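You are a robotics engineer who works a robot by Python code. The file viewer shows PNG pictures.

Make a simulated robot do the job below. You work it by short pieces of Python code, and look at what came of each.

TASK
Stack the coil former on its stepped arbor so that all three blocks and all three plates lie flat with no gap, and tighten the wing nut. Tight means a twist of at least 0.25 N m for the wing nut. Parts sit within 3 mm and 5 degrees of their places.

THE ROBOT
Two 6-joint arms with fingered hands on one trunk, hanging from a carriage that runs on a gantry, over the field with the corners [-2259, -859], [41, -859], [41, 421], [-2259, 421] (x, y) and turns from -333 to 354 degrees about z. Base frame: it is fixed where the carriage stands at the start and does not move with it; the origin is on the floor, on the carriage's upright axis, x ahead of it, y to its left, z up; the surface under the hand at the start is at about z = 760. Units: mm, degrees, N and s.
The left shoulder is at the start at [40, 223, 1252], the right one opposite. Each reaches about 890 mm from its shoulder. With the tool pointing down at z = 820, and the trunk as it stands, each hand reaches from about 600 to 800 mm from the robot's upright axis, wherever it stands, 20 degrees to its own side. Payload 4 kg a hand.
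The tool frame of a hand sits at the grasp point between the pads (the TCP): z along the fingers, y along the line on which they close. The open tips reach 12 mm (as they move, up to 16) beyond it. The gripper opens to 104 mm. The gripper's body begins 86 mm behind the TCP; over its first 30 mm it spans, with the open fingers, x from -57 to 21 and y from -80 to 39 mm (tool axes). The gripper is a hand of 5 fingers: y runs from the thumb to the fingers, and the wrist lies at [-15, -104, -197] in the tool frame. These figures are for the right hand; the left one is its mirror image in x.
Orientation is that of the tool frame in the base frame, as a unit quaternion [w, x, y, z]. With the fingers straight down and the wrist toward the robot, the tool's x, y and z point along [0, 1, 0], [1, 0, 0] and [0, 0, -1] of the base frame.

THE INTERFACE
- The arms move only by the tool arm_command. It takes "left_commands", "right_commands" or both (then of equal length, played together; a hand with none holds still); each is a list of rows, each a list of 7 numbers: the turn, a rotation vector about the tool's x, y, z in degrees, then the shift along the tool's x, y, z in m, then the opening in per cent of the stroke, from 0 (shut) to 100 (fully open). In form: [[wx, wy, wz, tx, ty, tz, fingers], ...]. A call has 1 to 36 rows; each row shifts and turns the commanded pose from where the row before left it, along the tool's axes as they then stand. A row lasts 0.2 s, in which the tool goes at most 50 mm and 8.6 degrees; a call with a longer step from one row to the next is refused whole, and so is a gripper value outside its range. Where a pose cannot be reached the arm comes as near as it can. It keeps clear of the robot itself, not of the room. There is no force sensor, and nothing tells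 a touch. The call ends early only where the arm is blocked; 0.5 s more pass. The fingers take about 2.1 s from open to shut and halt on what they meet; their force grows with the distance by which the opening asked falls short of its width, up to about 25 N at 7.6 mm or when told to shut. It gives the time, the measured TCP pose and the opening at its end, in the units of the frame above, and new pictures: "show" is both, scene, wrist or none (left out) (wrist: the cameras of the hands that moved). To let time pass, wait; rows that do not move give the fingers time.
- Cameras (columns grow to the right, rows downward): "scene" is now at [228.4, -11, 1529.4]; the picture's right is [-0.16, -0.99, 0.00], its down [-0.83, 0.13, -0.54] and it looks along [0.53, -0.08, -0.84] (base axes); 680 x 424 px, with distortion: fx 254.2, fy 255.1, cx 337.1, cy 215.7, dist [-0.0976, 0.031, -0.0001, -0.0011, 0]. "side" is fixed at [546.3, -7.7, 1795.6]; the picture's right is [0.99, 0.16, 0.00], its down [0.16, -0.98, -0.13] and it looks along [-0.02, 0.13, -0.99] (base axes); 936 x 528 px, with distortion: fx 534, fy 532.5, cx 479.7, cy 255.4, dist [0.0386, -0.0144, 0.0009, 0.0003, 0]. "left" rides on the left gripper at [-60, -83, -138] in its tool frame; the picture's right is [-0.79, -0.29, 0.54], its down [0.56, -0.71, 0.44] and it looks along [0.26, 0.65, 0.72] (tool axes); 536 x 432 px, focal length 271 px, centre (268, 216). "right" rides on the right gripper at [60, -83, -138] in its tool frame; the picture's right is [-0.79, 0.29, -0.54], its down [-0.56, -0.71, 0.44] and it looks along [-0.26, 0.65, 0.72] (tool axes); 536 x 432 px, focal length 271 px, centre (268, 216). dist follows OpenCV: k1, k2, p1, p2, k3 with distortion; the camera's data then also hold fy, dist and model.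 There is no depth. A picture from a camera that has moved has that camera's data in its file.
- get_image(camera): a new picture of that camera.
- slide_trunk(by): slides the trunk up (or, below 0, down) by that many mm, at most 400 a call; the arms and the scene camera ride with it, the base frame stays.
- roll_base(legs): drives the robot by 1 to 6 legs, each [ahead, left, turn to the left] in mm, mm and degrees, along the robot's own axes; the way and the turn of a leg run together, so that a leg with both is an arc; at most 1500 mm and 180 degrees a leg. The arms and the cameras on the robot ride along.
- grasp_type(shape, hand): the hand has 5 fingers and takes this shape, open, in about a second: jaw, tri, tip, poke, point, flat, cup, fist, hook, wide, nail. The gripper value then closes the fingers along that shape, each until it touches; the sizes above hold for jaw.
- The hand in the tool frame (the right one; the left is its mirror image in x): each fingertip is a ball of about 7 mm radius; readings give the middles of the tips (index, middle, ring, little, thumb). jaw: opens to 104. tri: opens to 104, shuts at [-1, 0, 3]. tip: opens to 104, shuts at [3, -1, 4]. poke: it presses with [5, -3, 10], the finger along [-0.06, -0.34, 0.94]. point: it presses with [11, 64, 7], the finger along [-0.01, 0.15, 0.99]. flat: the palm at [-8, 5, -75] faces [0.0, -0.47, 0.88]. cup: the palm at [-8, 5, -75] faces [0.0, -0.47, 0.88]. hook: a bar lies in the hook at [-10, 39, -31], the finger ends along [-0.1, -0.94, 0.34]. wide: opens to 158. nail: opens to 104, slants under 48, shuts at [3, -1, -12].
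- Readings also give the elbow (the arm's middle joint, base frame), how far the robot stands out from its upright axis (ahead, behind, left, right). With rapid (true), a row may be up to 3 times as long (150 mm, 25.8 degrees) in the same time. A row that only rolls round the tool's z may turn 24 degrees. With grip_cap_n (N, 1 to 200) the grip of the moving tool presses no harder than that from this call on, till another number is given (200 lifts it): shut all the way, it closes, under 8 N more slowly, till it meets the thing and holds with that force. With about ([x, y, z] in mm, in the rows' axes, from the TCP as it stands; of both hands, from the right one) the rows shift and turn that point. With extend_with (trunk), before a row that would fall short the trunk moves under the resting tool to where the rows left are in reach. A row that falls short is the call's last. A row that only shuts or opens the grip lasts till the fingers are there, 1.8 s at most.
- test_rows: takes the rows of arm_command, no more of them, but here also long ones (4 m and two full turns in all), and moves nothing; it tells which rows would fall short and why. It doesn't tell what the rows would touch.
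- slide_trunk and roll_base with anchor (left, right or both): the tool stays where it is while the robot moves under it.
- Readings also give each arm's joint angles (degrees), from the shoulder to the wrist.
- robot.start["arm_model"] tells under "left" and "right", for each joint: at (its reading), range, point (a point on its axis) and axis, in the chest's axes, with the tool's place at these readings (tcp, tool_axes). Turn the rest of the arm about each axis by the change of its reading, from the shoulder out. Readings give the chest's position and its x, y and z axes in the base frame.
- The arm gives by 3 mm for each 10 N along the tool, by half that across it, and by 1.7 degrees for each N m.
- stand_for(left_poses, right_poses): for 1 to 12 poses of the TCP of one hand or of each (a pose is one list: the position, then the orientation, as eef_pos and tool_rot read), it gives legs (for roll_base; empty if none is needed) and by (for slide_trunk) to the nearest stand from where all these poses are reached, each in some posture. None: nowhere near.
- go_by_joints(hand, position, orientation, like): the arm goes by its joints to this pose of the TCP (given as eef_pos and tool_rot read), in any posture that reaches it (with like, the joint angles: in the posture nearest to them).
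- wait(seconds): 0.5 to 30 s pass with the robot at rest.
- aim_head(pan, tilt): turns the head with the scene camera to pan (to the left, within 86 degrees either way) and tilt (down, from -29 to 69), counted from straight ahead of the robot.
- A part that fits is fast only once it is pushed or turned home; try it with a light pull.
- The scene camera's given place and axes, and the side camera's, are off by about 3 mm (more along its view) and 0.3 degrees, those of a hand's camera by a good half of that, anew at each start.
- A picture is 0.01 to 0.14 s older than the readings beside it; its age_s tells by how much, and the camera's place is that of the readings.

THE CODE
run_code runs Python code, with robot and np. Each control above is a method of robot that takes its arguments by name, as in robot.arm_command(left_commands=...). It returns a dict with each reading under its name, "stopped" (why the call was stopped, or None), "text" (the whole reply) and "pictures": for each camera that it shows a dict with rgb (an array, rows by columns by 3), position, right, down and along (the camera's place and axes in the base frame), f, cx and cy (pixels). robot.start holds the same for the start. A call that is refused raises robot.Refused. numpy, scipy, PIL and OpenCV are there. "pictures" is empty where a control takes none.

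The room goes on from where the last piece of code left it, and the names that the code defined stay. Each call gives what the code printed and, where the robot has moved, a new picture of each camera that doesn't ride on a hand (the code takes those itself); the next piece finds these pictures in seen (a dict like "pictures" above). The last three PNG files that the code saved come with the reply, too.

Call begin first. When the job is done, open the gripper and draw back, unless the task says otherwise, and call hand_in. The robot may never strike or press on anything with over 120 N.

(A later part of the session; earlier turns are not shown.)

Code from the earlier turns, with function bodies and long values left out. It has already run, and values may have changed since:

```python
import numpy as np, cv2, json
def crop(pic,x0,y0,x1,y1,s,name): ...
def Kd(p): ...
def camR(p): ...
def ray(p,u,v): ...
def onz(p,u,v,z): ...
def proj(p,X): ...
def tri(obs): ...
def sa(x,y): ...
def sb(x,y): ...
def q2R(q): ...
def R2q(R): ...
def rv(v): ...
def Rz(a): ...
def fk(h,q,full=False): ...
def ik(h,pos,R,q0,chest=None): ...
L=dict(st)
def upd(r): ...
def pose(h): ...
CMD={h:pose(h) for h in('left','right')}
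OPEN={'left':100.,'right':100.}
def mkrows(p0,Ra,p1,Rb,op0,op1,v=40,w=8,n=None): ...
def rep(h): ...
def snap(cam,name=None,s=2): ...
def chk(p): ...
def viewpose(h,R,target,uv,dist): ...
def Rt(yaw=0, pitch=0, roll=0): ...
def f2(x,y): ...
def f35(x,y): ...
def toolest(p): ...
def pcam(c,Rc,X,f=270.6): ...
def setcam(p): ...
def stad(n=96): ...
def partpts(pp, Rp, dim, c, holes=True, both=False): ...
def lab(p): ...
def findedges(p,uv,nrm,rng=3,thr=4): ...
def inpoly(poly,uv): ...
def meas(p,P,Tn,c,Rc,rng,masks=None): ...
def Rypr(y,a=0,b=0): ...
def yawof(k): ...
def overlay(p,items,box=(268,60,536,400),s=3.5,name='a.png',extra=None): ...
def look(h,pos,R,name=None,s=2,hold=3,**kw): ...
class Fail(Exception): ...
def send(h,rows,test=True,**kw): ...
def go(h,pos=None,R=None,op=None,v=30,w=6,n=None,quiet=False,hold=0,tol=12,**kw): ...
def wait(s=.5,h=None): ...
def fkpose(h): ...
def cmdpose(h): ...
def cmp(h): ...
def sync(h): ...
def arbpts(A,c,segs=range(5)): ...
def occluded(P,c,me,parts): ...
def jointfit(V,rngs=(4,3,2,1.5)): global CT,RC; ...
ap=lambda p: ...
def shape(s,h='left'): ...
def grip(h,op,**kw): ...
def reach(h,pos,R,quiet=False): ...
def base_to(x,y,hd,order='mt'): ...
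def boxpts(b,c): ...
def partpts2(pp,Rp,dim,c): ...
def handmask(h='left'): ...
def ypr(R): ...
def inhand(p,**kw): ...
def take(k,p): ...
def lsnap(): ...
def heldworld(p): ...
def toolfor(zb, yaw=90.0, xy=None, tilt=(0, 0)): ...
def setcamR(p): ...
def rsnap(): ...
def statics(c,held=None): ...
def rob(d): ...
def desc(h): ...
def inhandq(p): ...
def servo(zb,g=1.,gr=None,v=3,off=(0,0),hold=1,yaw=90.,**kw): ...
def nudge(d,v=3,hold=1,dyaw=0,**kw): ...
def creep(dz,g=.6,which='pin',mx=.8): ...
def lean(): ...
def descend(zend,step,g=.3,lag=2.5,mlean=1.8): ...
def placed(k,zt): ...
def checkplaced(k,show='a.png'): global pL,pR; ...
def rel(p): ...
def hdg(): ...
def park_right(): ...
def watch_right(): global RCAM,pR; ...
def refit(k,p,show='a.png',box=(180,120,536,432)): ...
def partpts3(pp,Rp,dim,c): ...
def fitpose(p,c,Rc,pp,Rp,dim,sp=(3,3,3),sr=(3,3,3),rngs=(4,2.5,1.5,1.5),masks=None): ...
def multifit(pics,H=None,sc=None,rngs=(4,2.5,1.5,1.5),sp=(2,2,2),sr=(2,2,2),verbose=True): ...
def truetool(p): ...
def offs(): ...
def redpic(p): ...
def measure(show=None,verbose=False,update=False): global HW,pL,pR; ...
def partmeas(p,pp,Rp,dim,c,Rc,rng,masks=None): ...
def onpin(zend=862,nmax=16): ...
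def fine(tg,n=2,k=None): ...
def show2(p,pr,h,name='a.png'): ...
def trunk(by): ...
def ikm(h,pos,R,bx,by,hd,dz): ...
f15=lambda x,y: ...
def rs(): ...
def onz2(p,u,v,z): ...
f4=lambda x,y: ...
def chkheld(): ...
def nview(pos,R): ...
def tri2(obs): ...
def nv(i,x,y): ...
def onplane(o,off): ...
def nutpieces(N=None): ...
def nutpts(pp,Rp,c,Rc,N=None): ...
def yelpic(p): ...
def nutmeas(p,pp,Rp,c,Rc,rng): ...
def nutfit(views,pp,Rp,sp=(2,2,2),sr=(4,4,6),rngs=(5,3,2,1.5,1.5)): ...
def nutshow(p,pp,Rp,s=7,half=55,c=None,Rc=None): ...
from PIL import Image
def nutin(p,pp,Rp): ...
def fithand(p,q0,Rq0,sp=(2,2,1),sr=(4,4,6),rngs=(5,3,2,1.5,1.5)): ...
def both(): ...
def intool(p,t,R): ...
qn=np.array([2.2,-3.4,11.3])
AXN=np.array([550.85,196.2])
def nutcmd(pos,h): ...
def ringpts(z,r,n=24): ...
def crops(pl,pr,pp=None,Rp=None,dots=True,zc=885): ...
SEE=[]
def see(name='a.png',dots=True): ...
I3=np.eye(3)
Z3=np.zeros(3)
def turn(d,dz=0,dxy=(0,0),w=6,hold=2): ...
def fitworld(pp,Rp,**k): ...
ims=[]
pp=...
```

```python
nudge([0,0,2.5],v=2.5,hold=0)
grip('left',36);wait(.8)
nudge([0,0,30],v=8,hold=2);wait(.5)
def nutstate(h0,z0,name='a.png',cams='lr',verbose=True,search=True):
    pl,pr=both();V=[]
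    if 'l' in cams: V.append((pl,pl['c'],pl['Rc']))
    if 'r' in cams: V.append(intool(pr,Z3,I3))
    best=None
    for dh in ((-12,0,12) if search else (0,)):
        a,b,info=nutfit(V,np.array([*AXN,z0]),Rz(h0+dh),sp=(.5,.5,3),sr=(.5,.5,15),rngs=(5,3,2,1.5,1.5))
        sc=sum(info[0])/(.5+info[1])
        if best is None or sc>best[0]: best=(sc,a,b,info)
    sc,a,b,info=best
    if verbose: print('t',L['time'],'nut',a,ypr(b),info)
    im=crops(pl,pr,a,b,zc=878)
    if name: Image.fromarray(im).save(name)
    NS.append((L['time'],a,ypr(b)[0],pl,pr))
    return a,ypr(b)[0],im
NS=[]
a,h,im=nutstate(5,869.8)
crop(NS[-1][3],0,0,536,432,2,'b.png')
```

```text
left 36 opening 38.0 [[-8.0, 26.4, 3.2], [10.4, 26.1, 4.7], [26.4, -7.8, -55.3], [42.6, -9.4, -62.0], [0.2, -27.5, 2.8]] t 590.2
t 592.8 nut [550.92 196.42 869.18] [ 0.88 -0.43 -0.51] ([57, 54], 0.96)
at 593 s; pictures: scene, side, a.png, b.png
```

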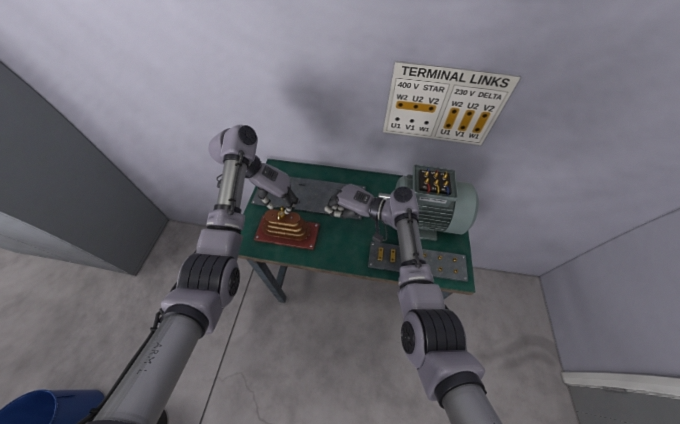

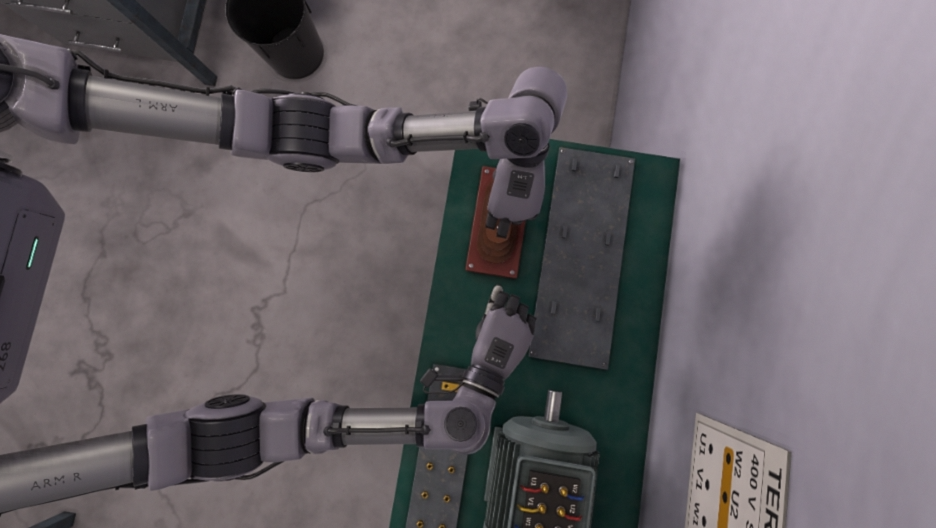

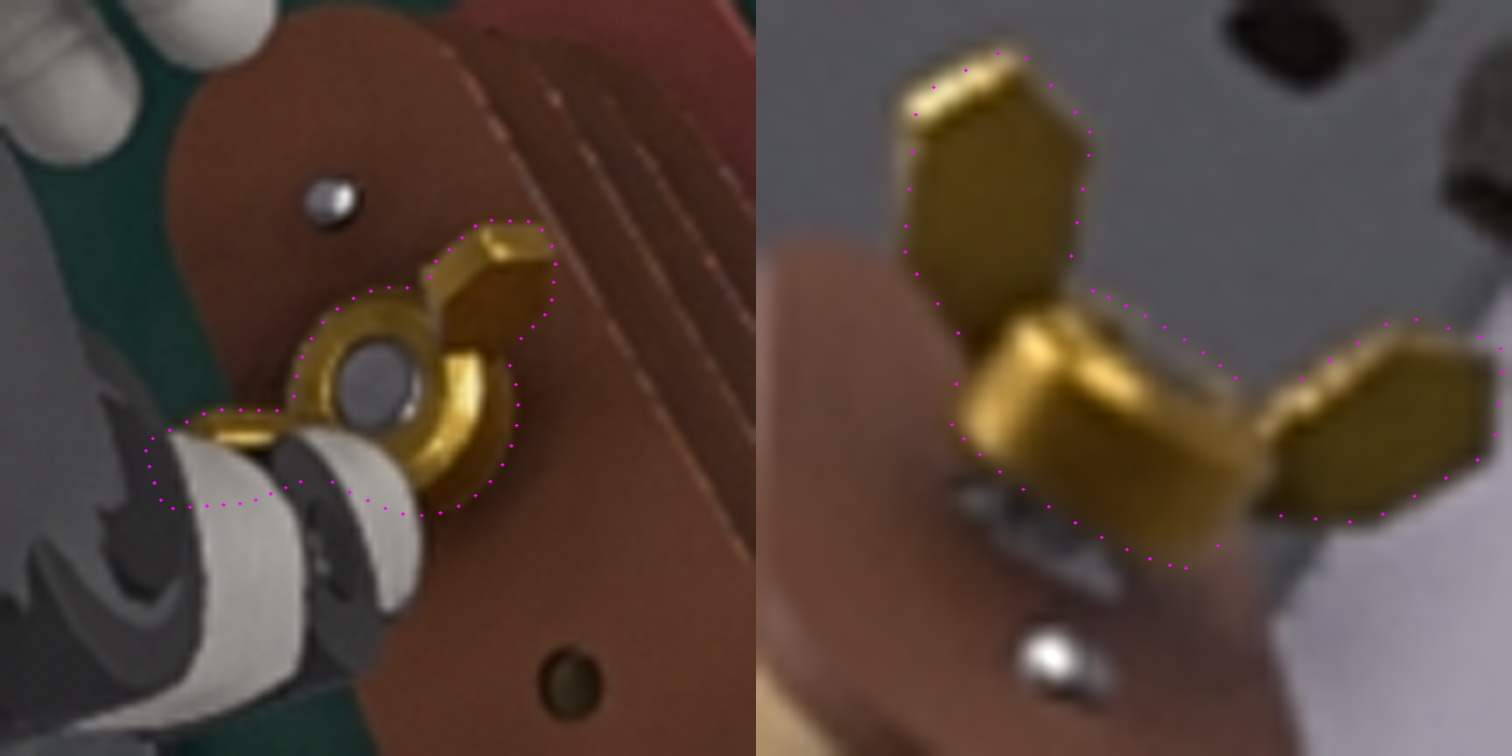

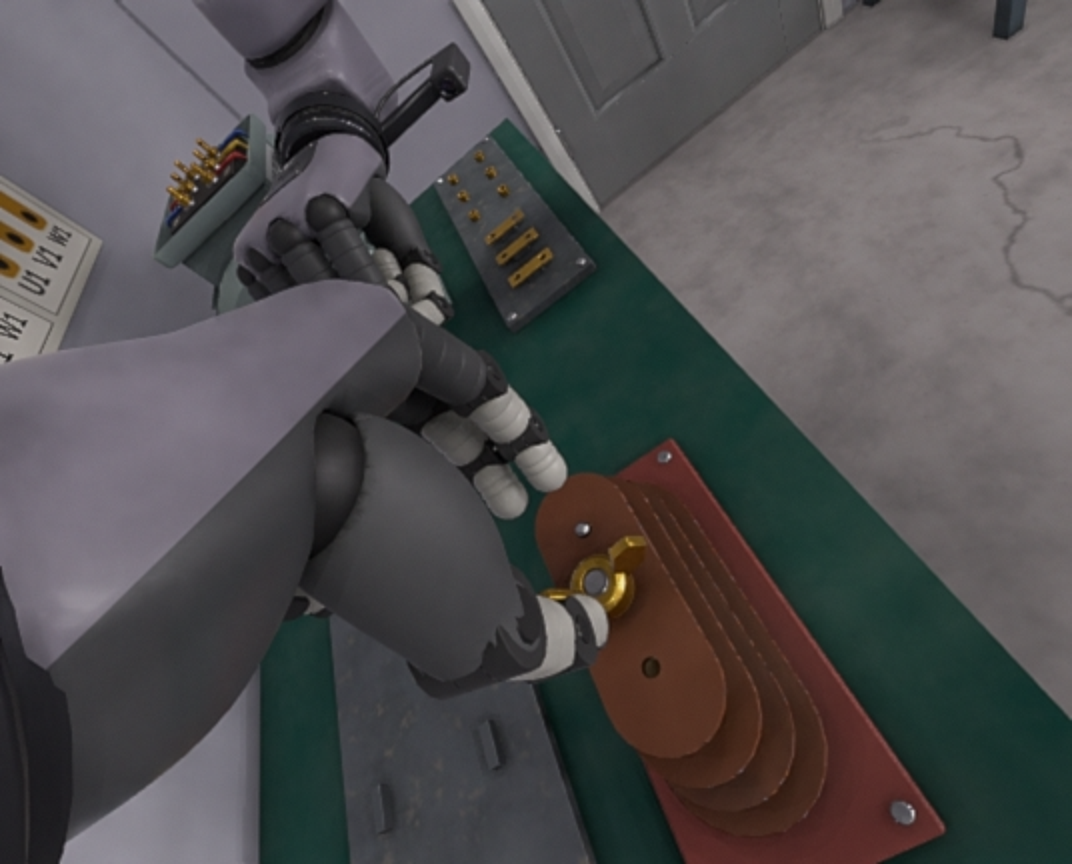

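```python
go('left',[551,196,945],Rt(-60),v=15,w=6,quiet=True)
go('left',[551,196,935],Rt(-15,8),v=15,w=6,quiet=True)
shape('poke','left');wait(.7,'left')
print(L['left_fingertips'],L['left_opening'])
pl=lsnap();pr=rsnap()
crop(pl,0,0,536,432,2,'b.png');crop(pr,100,0,340,260,4,'c.png')
```

```text
left t 598.8 pos [551.9 197.4 937.1] err [0.9 1.4 2.1] roterr [-0.02, -0.09, -0.07] open 0.0 q [28.1, 4.5, 0.0, 99.4, 14.8, -83.2, -11.0] chest z 1250.7
[[-4.6, 0.1, 2.4], [9.6, -4.0, -47.0], [26.3, -7.4, -54.7], [42.0, -10.3, -60.9], [-6.1, -2.7, -40.6]] 0.0
at 599 s; pictures: scene, side, b.png, c.png
```

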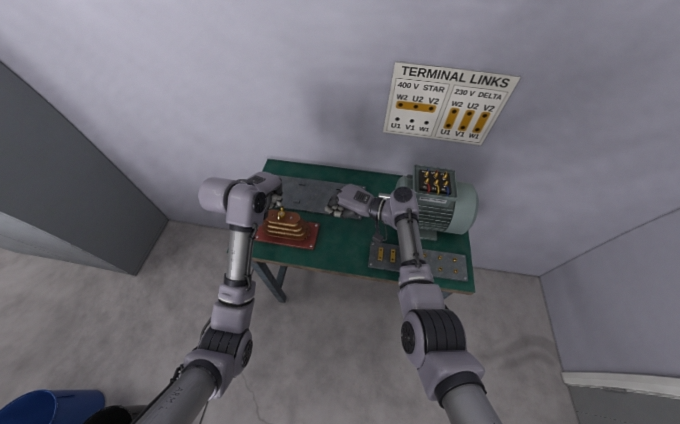

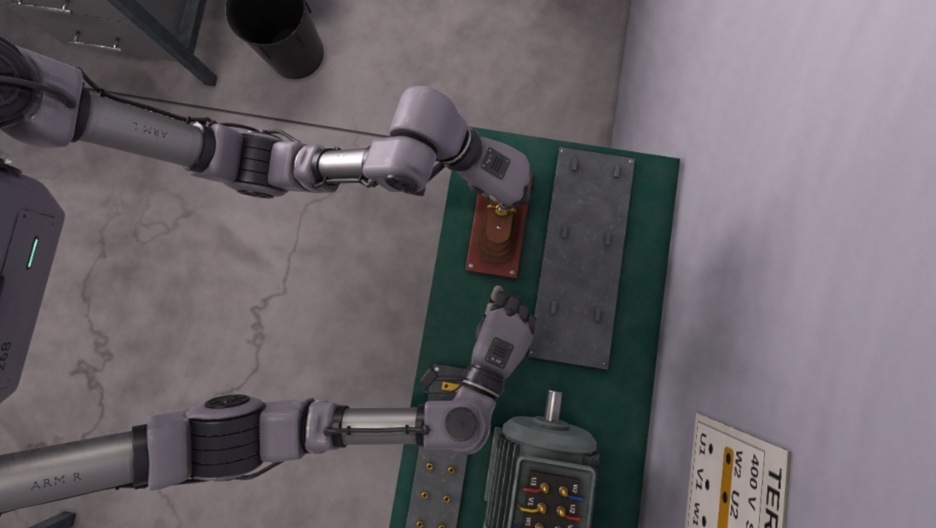

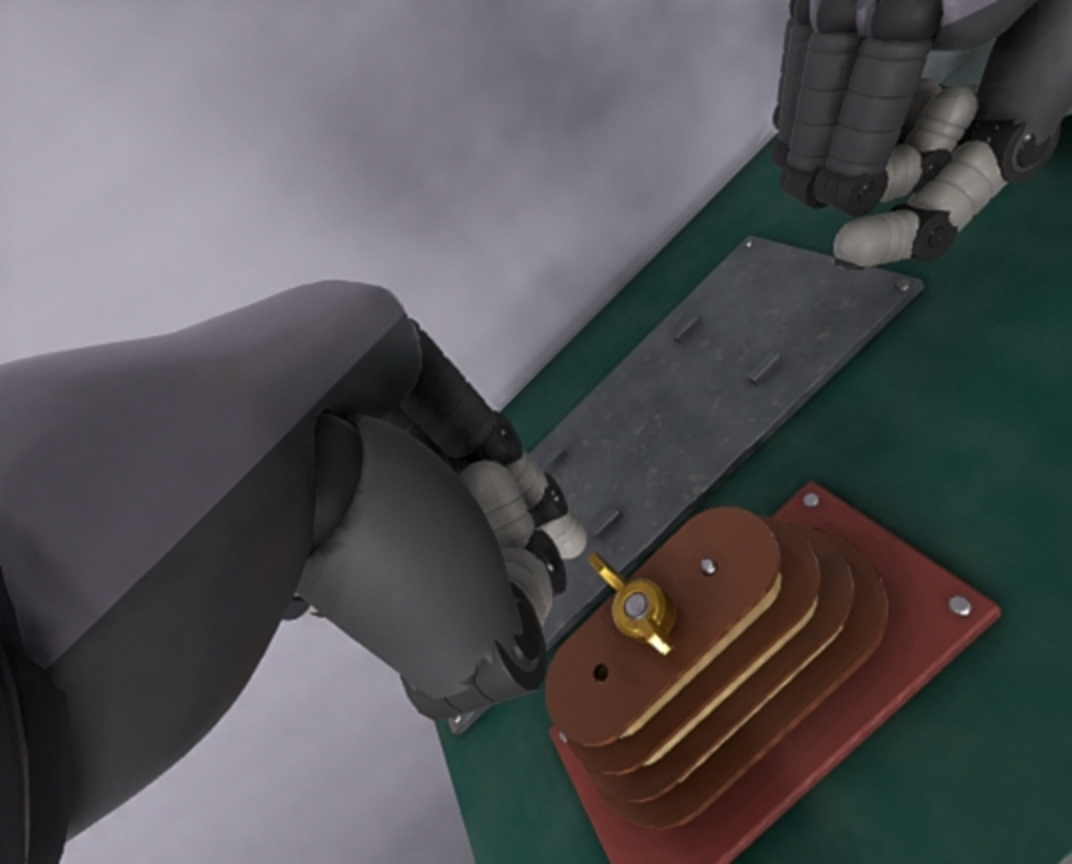

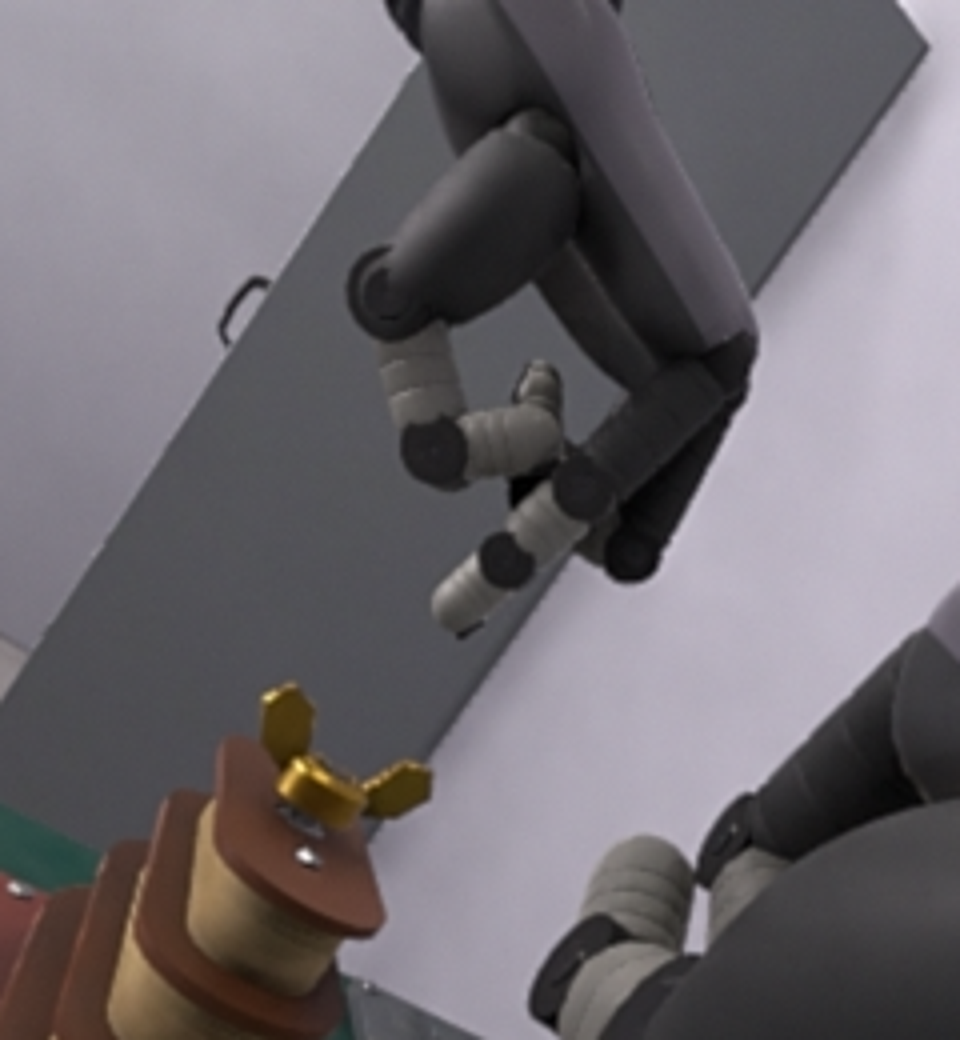

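```python
OPEN['left']=100.
TIP=np.array([-4.6,.1,2.4]);RP=Rt(-15,14);CR=20.5
CK=dict(a=90.,z=887.,off=np.array([-.6,-.4,0]))
def tipcmd(a,z,r=None):
    r=CR if r is None else r
    return np.array([AXN[0]+r*np.cos(np.radians(a)),AXN[1]+r*np.sin(np.radians(a)),z])+CK['off']-RP@TIP
def lag():
    t,R=pose('left');a=np.radians(CK['a']);tg=np.array([np.sin(a),-np.cos(a),0]);rd=np.array([np.cos(a),np.sin(a),0])
    e=CMD['left'][0]-t;f=R@(TIP-np.array(L['left_fingertips'][0]))
    return e@tg,f@tg,-(e+f)@rd,-(e+f)[2]
def crank(d,dz=0,step=10,hold=1):
    n=int(max(1,np.ceil(abs(d)/step)));rows=[];pa=CMD['left'][0]
    for i in range(1,n+1):
        pb=tipcmd(CK['a']+d*i/n,CK['z']+dz*i/n);rows+=mkrows(pa,RP,pb,RP,OPEN['left'],OPEN['left'],n=1);pa=pb
    send('left',rows+[[0,0,0,0,0,0,float(OPEN['left'])]]*hold);CMD['left']=(pa,RP);CK['a']+=d;CK['z']+=dz
    return lag()
go('left',tipcmd(90,915),RP,v=10,quiet=True)
go('left',tipcmd(90,887),RP,v=6,hold=2);wait(.5)
print(L['left_fingertips'][0],L['left_opening'])
a,h,im=nutstate(1,869.5)
t,R=truetool(NS[-1][3]);print('tip',t+R@TIP)
```

```text
left t 601.4 pos [550.9 221.8 892.4] err [0.11 0.88 3.1 ] roterr [-0.13, -0.08, -0.0] open 0.0 q [20.7, 9.9, 0.0, 98.5, 21.5, -69.1, -12.2] chest z 1250.7
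[-4.6, 0.1, 2.4] 0.0
t 601.9 nut [550.79 196.42 869.23] [-2.18 -0.63 -0.89] ([74, 51], 0.91)
tip [549.81 217.75 888.95]
at 602 s; pictures: scene, side, a.png
```

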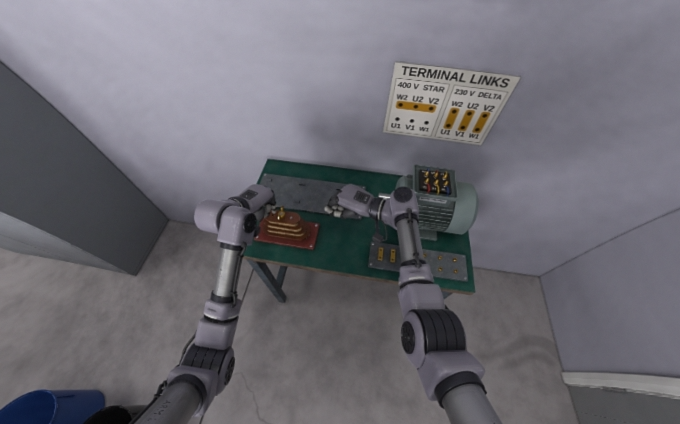

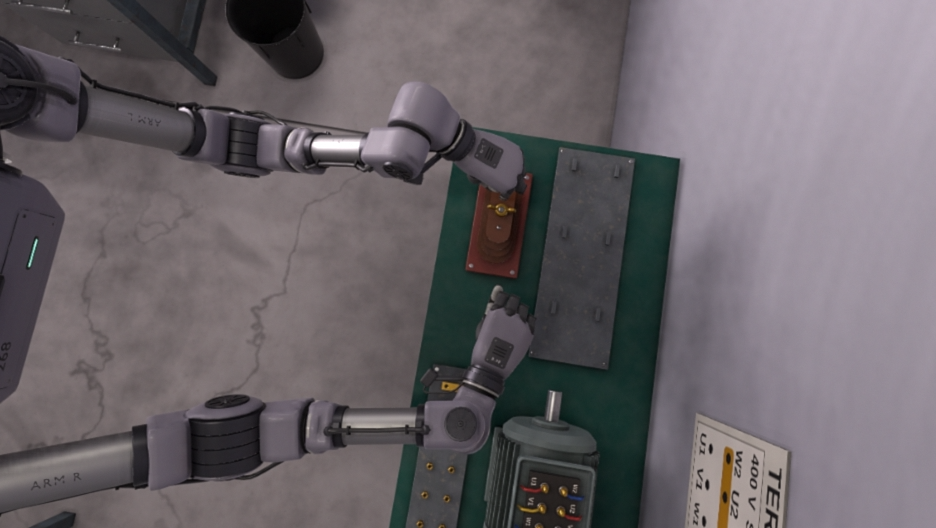

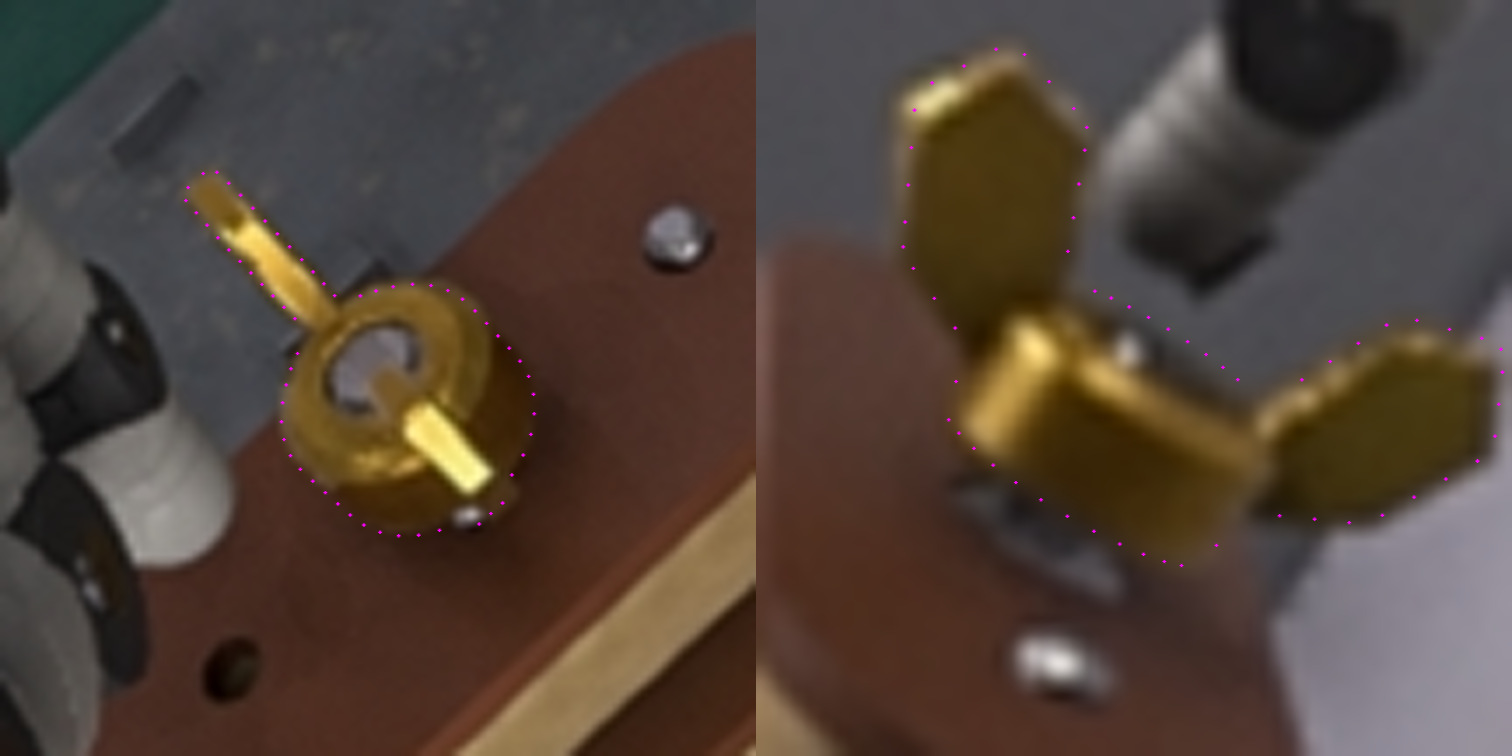

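```python
CK['off']=np.array([-.3,-.9,-2.]);CK['z']=886.5
go('left',tipcmd(90,886.5),RP,v=1.5,hold=1,quiet=True)
print(np.round(crank(-55),1))
ims=[]
def run(total,step=20,pitch=1.5,lim=2.6):
    done=0
    while done<total-1e-6:
        s=min(step,total-done);l=crank(-s,-pitch*s/360);done+=s
        print('  a %.0f lag arm %.1f finger %.1f rad %.1f up %.1f'%(CK['a'],*l))
        if l[0]+l[1]>lim: print('  resistance');return False
    return True
for k in range(2):
    ok=run(180+(10 if k==0 else 0));wait(.5)
    a,h,im=nutstate(CK['a']-26,a[2]-.7,None);ims.append(im)
    t,R=truetool(NS[-1][3]);tp=t+R@np.array(L['left_fingertips'][0]);print('tip',tp,'r',np.linalg.norm(tp[:2]-AXN))
    if not ok: break
Image.fromarray(np.vstack(ims)).save('a.png')
```

```text
[0.1 0.  2.4 2.2]
  a 15 lag arm 1.4 finger 0.2 rad -0.1 up 0.3
  a -5 lag arm 2.1 finger -0.1 rad 0.2 up 1.2
  a -25 lag arm 1.2 finger 0.2 rad 0.7 up -0.4
  a -45 lag arm 0.5 finger -1.5 rad 0.6 up 1.3
  a -65 lag arm 0.3 finger 0.2 rad 0.4 up 0.3
  a -85 lag arm 2.8 finger -1.6 rad -0.4 up 1.6
  a -105 lag arm 0.5 finger -0.5 rad -0.3 up 0.8
  a -125 lag arm 2.2 finger -0.5 rad 0.2 up 0.7
  a -145 lag arm -0.1 finger -0.5 rad 0.4 up 0.4
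  a -155 lag arm -0.4 finger 2.8 rad -0.7 up 0.4
t 613.3 nut [550.16 196.74 868.66] [-171.74   -0.09    0.38] ([9, 35], 0.79)
tip [533.97 184.27 883.92] r 20.671661489975158
  a -175 lag arm 0.6 finger 2.5 rad -1.0 up 1.2
  resistance
t 614.9 nut [550.51 196.51 868.99] [150.66   0.08  -0.02] ([9, 36], 0.72)
tip [531.66 190.81 884.59] r 19.92930784165192
at 615 s; pictures: scene, side, a.png
```

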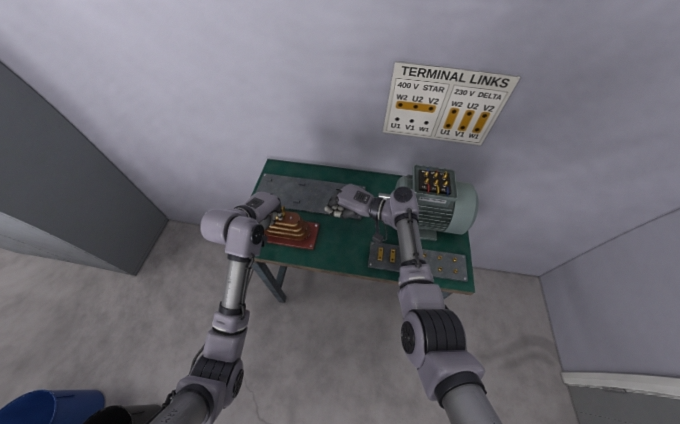

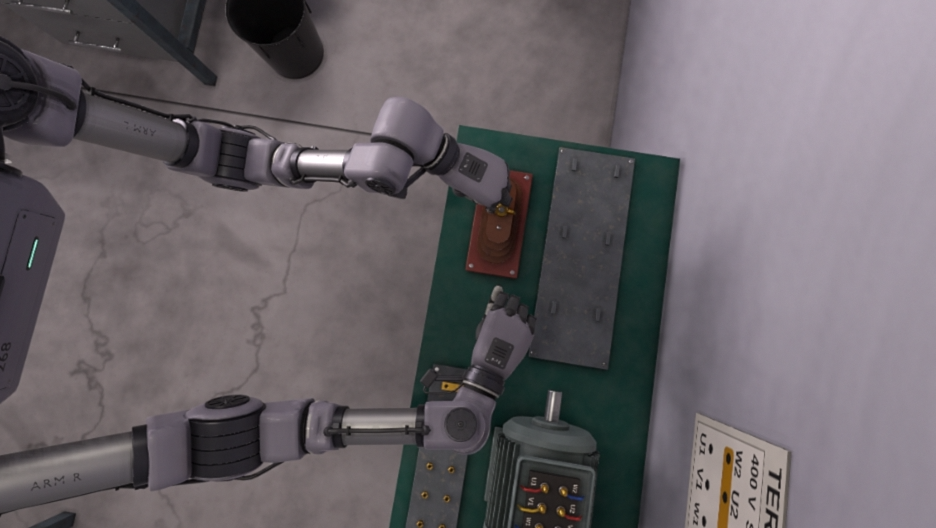

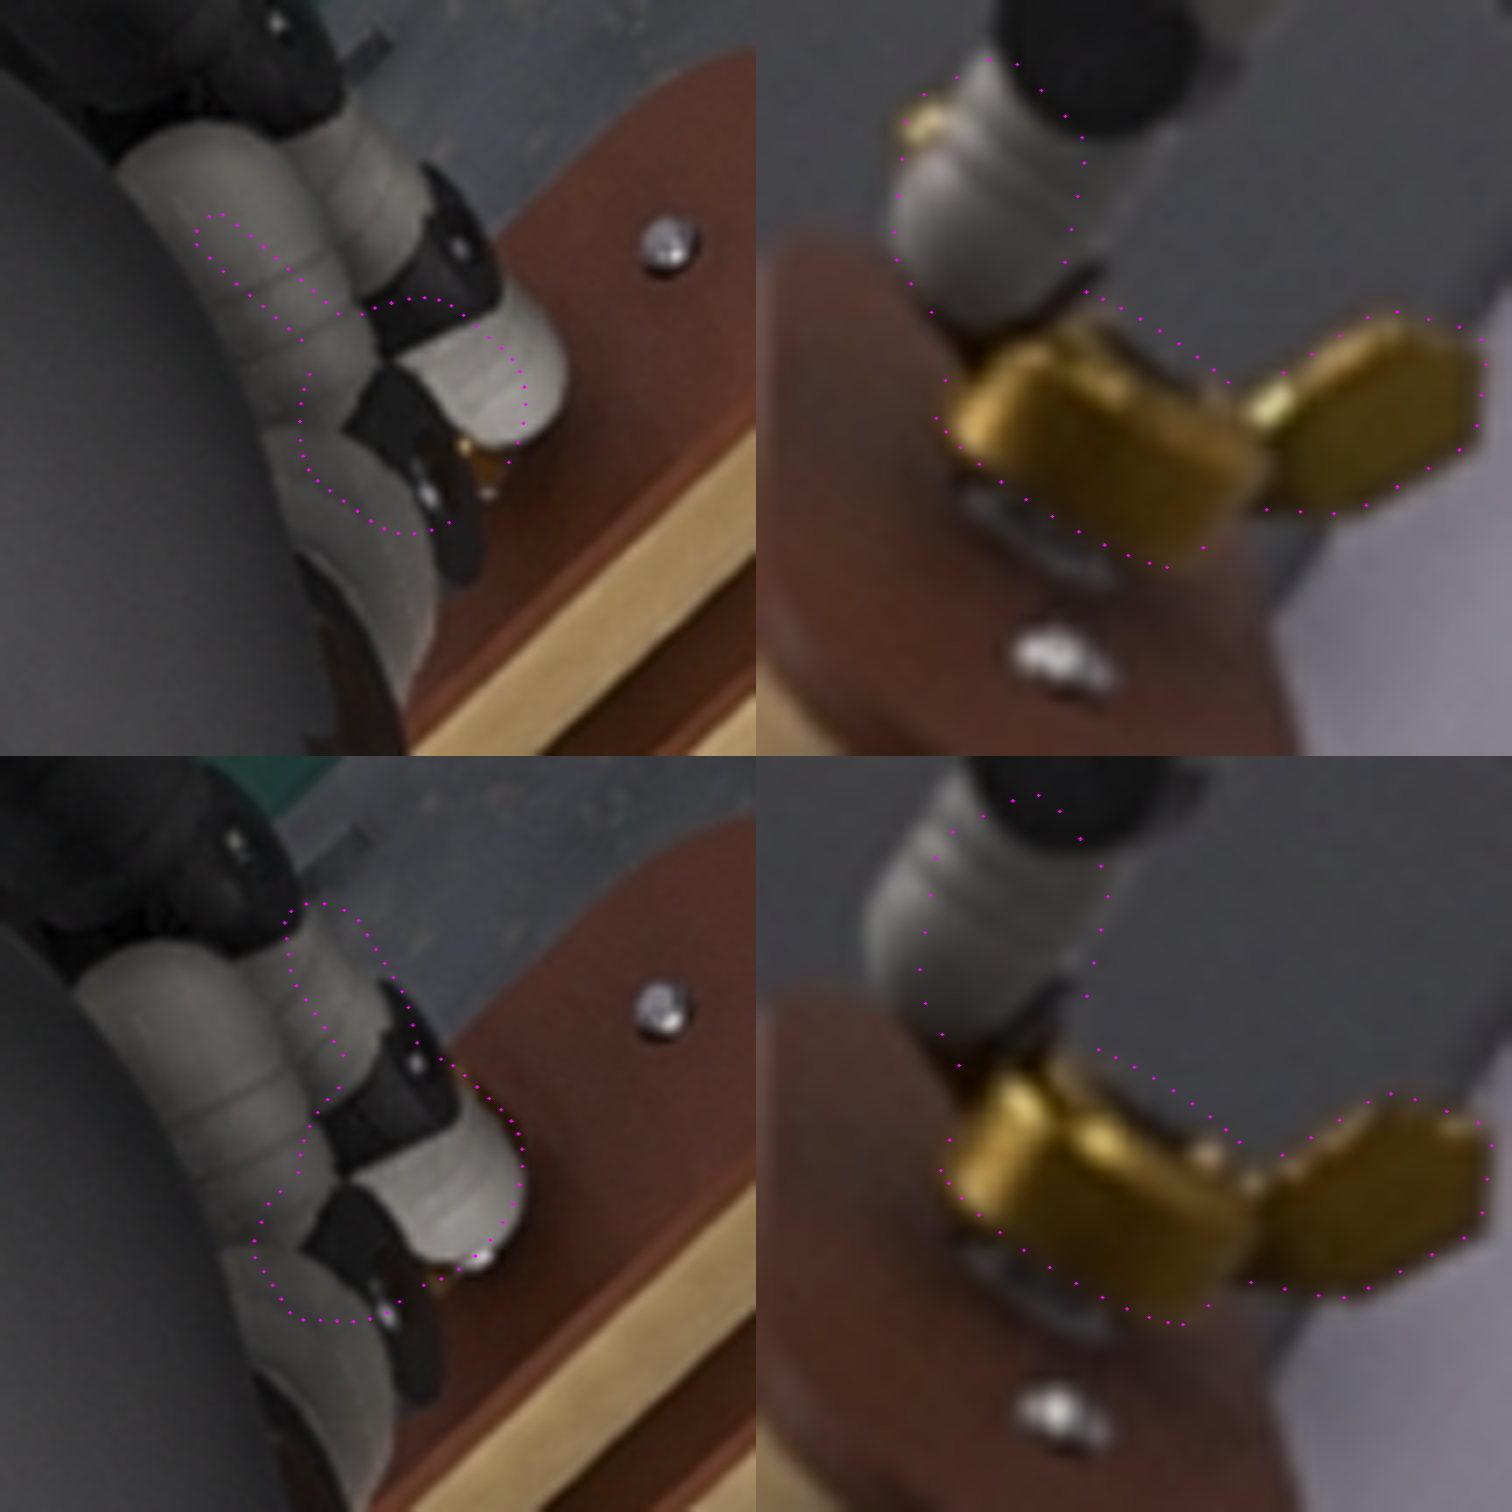

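```python
def run(total,step=20,pitch=1.5,lim=5.,quiet=False):
    done=0;out=[]
    while done<total-1e-6:
        s=min(step,total-done);l=crank(-s,-pitch*s/360);done+=s
        out.append('%.0f:(%.1f,%.1f)'%(CK['a'],l[0],l[1]))
        if l[0]+l[1]>lim or l[0]>3.6: print(' '.join(out),'resistance',np.round(l,1));return False
    print(' '.join(out));return True
ims=[]
for tot in (160,360):
    ok=run(tot);wait(.5)
    a,h,im=nutstate(CK['a']-26,a[2]-.7,None);ims.append(im)
    t,R=truetool(NS[-1][3]);tp=t+R@np.array(L['left_fingertips'][0]);print('tip',tp,'r',np.linalg.norm(tp[:2]-AXN))
    if not ok: break
Image.fromarray(np.vstack(ims)).save('a.png')
```

```text
-195:(-0.0,0.4) -215:(0.4,0.1) -235:(0.5,-0.4) -255:(1.1,-2.3) -275:(1.4,-0.8) -295:(1.8,-3.9) -315:(1.3,-4.0) -335:(0.2,-2.8)
t 623.3 nut [550.94 196.18 867.6 ] [-1.15 -0.1  -0.34] ([74, 51], 0.85)
tip [569.39 202.72 883.11] r 19.65022232129612
-355:(3.2,-2.4) -375:(0.3,-1.8) -395:(0.5,-0.5) -415:(1.6,1.2) -435:(0.0,2.1) -455:(-0.1,2.7) -475:(-1.4,2.0) -495:(-1.8,2.2) -515:(-0.5,2.2) -535:(-0.1,1.9) -555:(0.1,1.4) -575:(0.1,-0.7) -595:(1.1,-0.4) -615:(2.2,-1.3) -635:(0.5,-0.2) -655:(3.1,-3.2) -675:(2.6,-3.4) -695:(2.9,-2.7)
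t 638.8 nut [551.03 196.2  866.09] [ 0.07 -0.42 -0.48] ([69, 51], 0.84)
tip [568.86 203.62 881.93] r 19.479379989998375
at 639 s; pictures: scene, side, a.png
```

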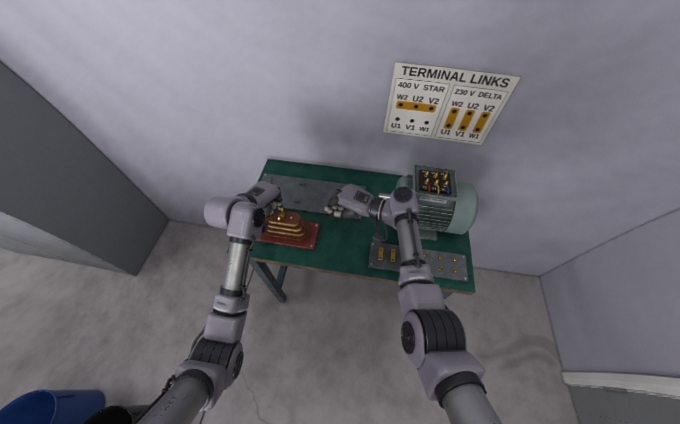

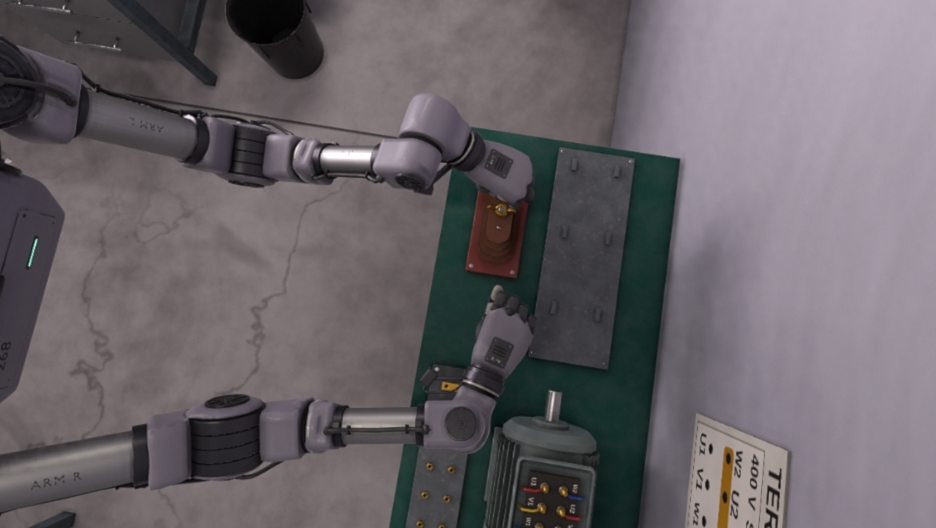

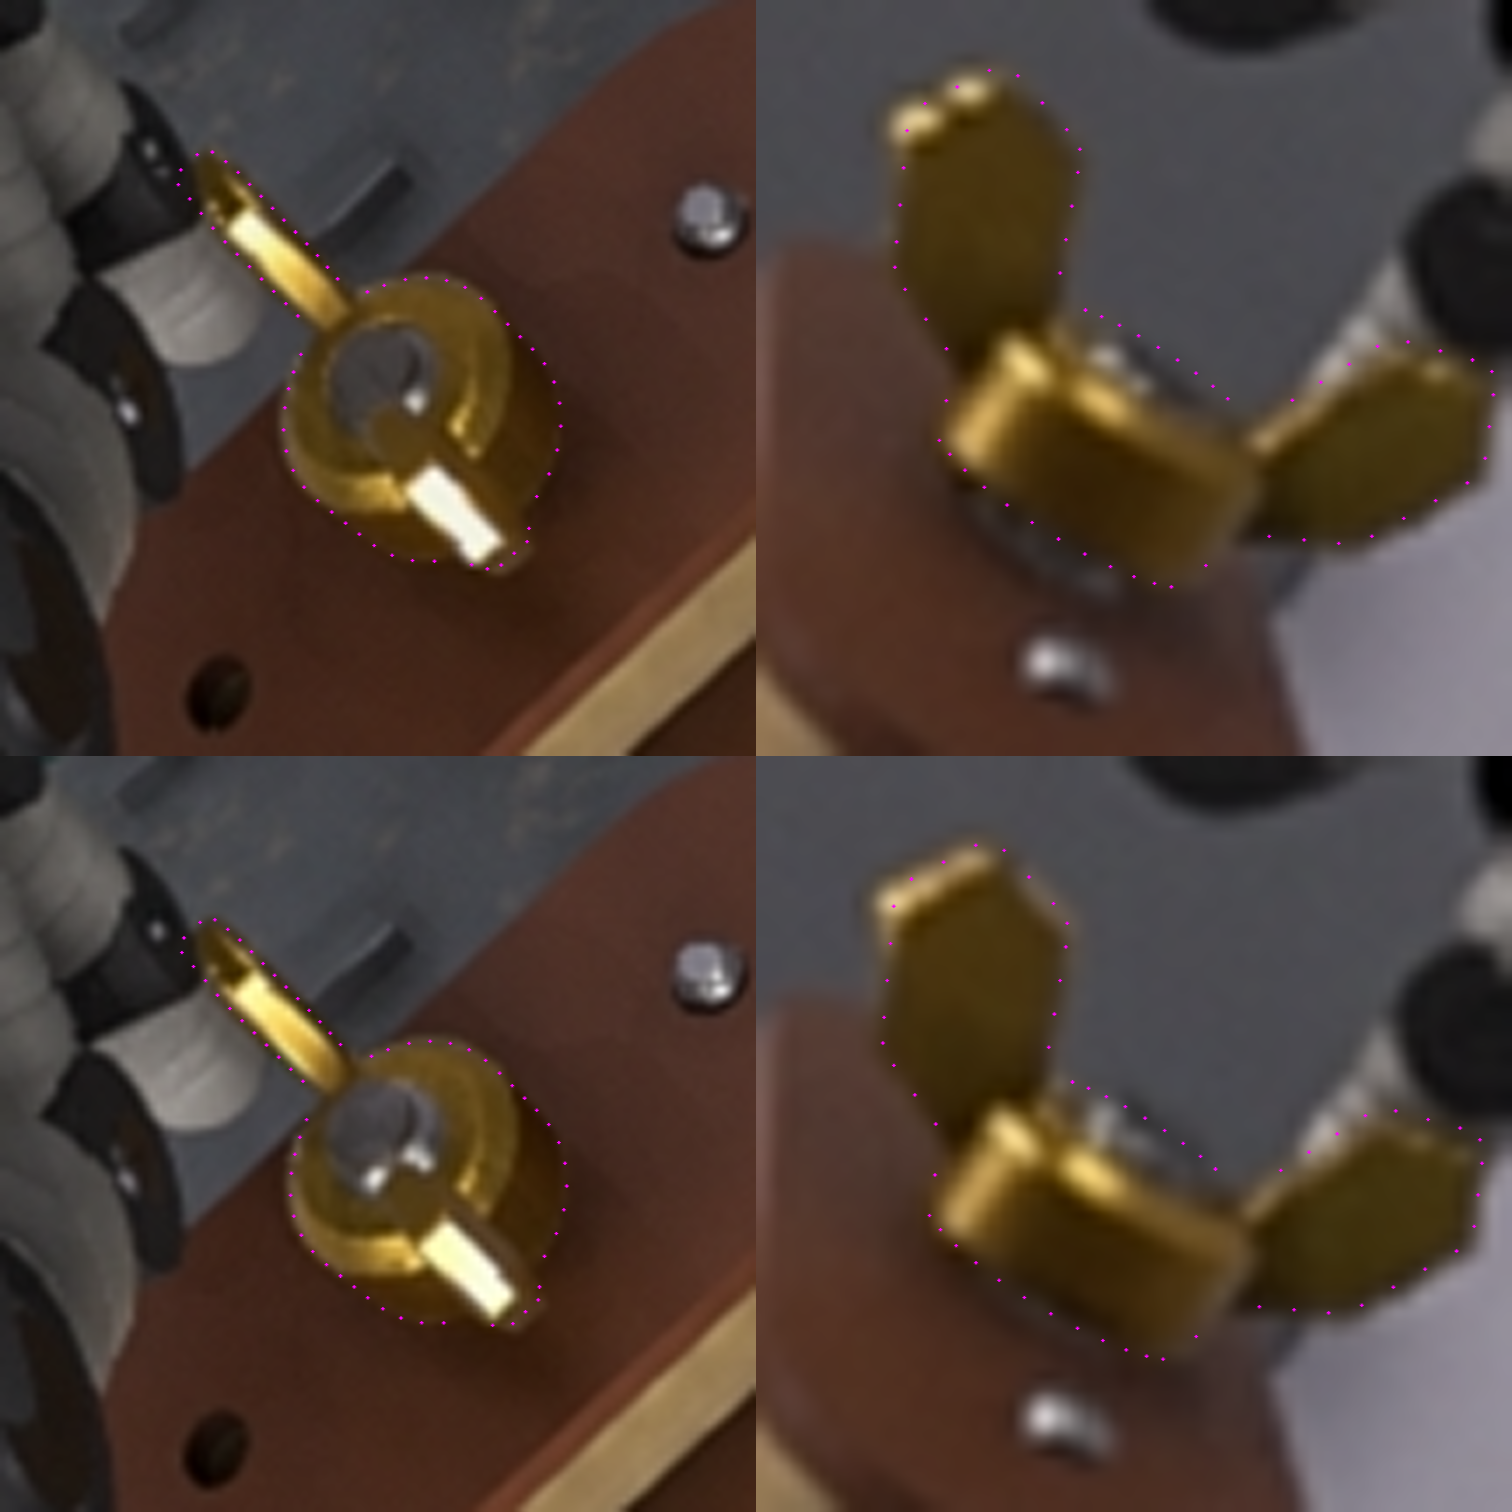

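```python
print(L['left_fingertips'][0])
ims=[]
for tot,step in ((180,20),(180,12)):
    ok=run(tot,step,lim=4.5);wait(.5)
    a,h,im=nutstate(CK['a']-26,a[2]-.7,None);ims.append(im)
    t,R=truetool(NS[-1][3]);tp=t+R@np.array(L['left_fingertips'][0]);print('tip',tp,'r',np.linalg.norm(tp[:2]-AXN),L['left_fingertips'][0])
    if not ok: break
Image.fromarray(np.vstack(ims)).save('a.png')
```

```text
[-6.2, 2.0, 4.1]
-715:(1.5,-2.3) -735:(0.1,-1.6) -755:(1.2,-0.1) -775:(0.4,0.3) -795:(1.5,1.4) -815:(-0.2,2.2) -835:(-0.7,4.0) -855:(-1.7,2.7) -875:(-1.1,2.3)
t 647.0 nut [550.03 197.5  865.9 ] [177.24   0.34   0.26] ([9, 31], 0.93)
tip [532.6  185.92 881.76] r 20.944147603069535 [-5.4, 2.5, 3.8]
-887:(-1.6,2.0) -899:(0.2,2.6) -911:(1.3,1.6) -923:(2.0,1.2) -935:(3.1,0.7) -947:(2.0,0.2) -959:(1.7,-0.6) -971:(0.9,-0.8) -983:(0.3,-0.7) -995:(2.2,-0.5) -1007:(2.3,-2.2) -1019:(3.1,-3.4) -1031:(1.3,-3.4) -1043:(1.0,-1.8) -1055:(1.8,-3.0)
t 659.6 nut [550.74 196.   864.48] [-0.47 -0.08  0.45] ([64, 43], 0.89)
tip [569.92 202.72 880.37] r 20.1575913405256 [-6.3, 2.0, 4.0]
at 660 s; pictures: scene, side, a.png
```

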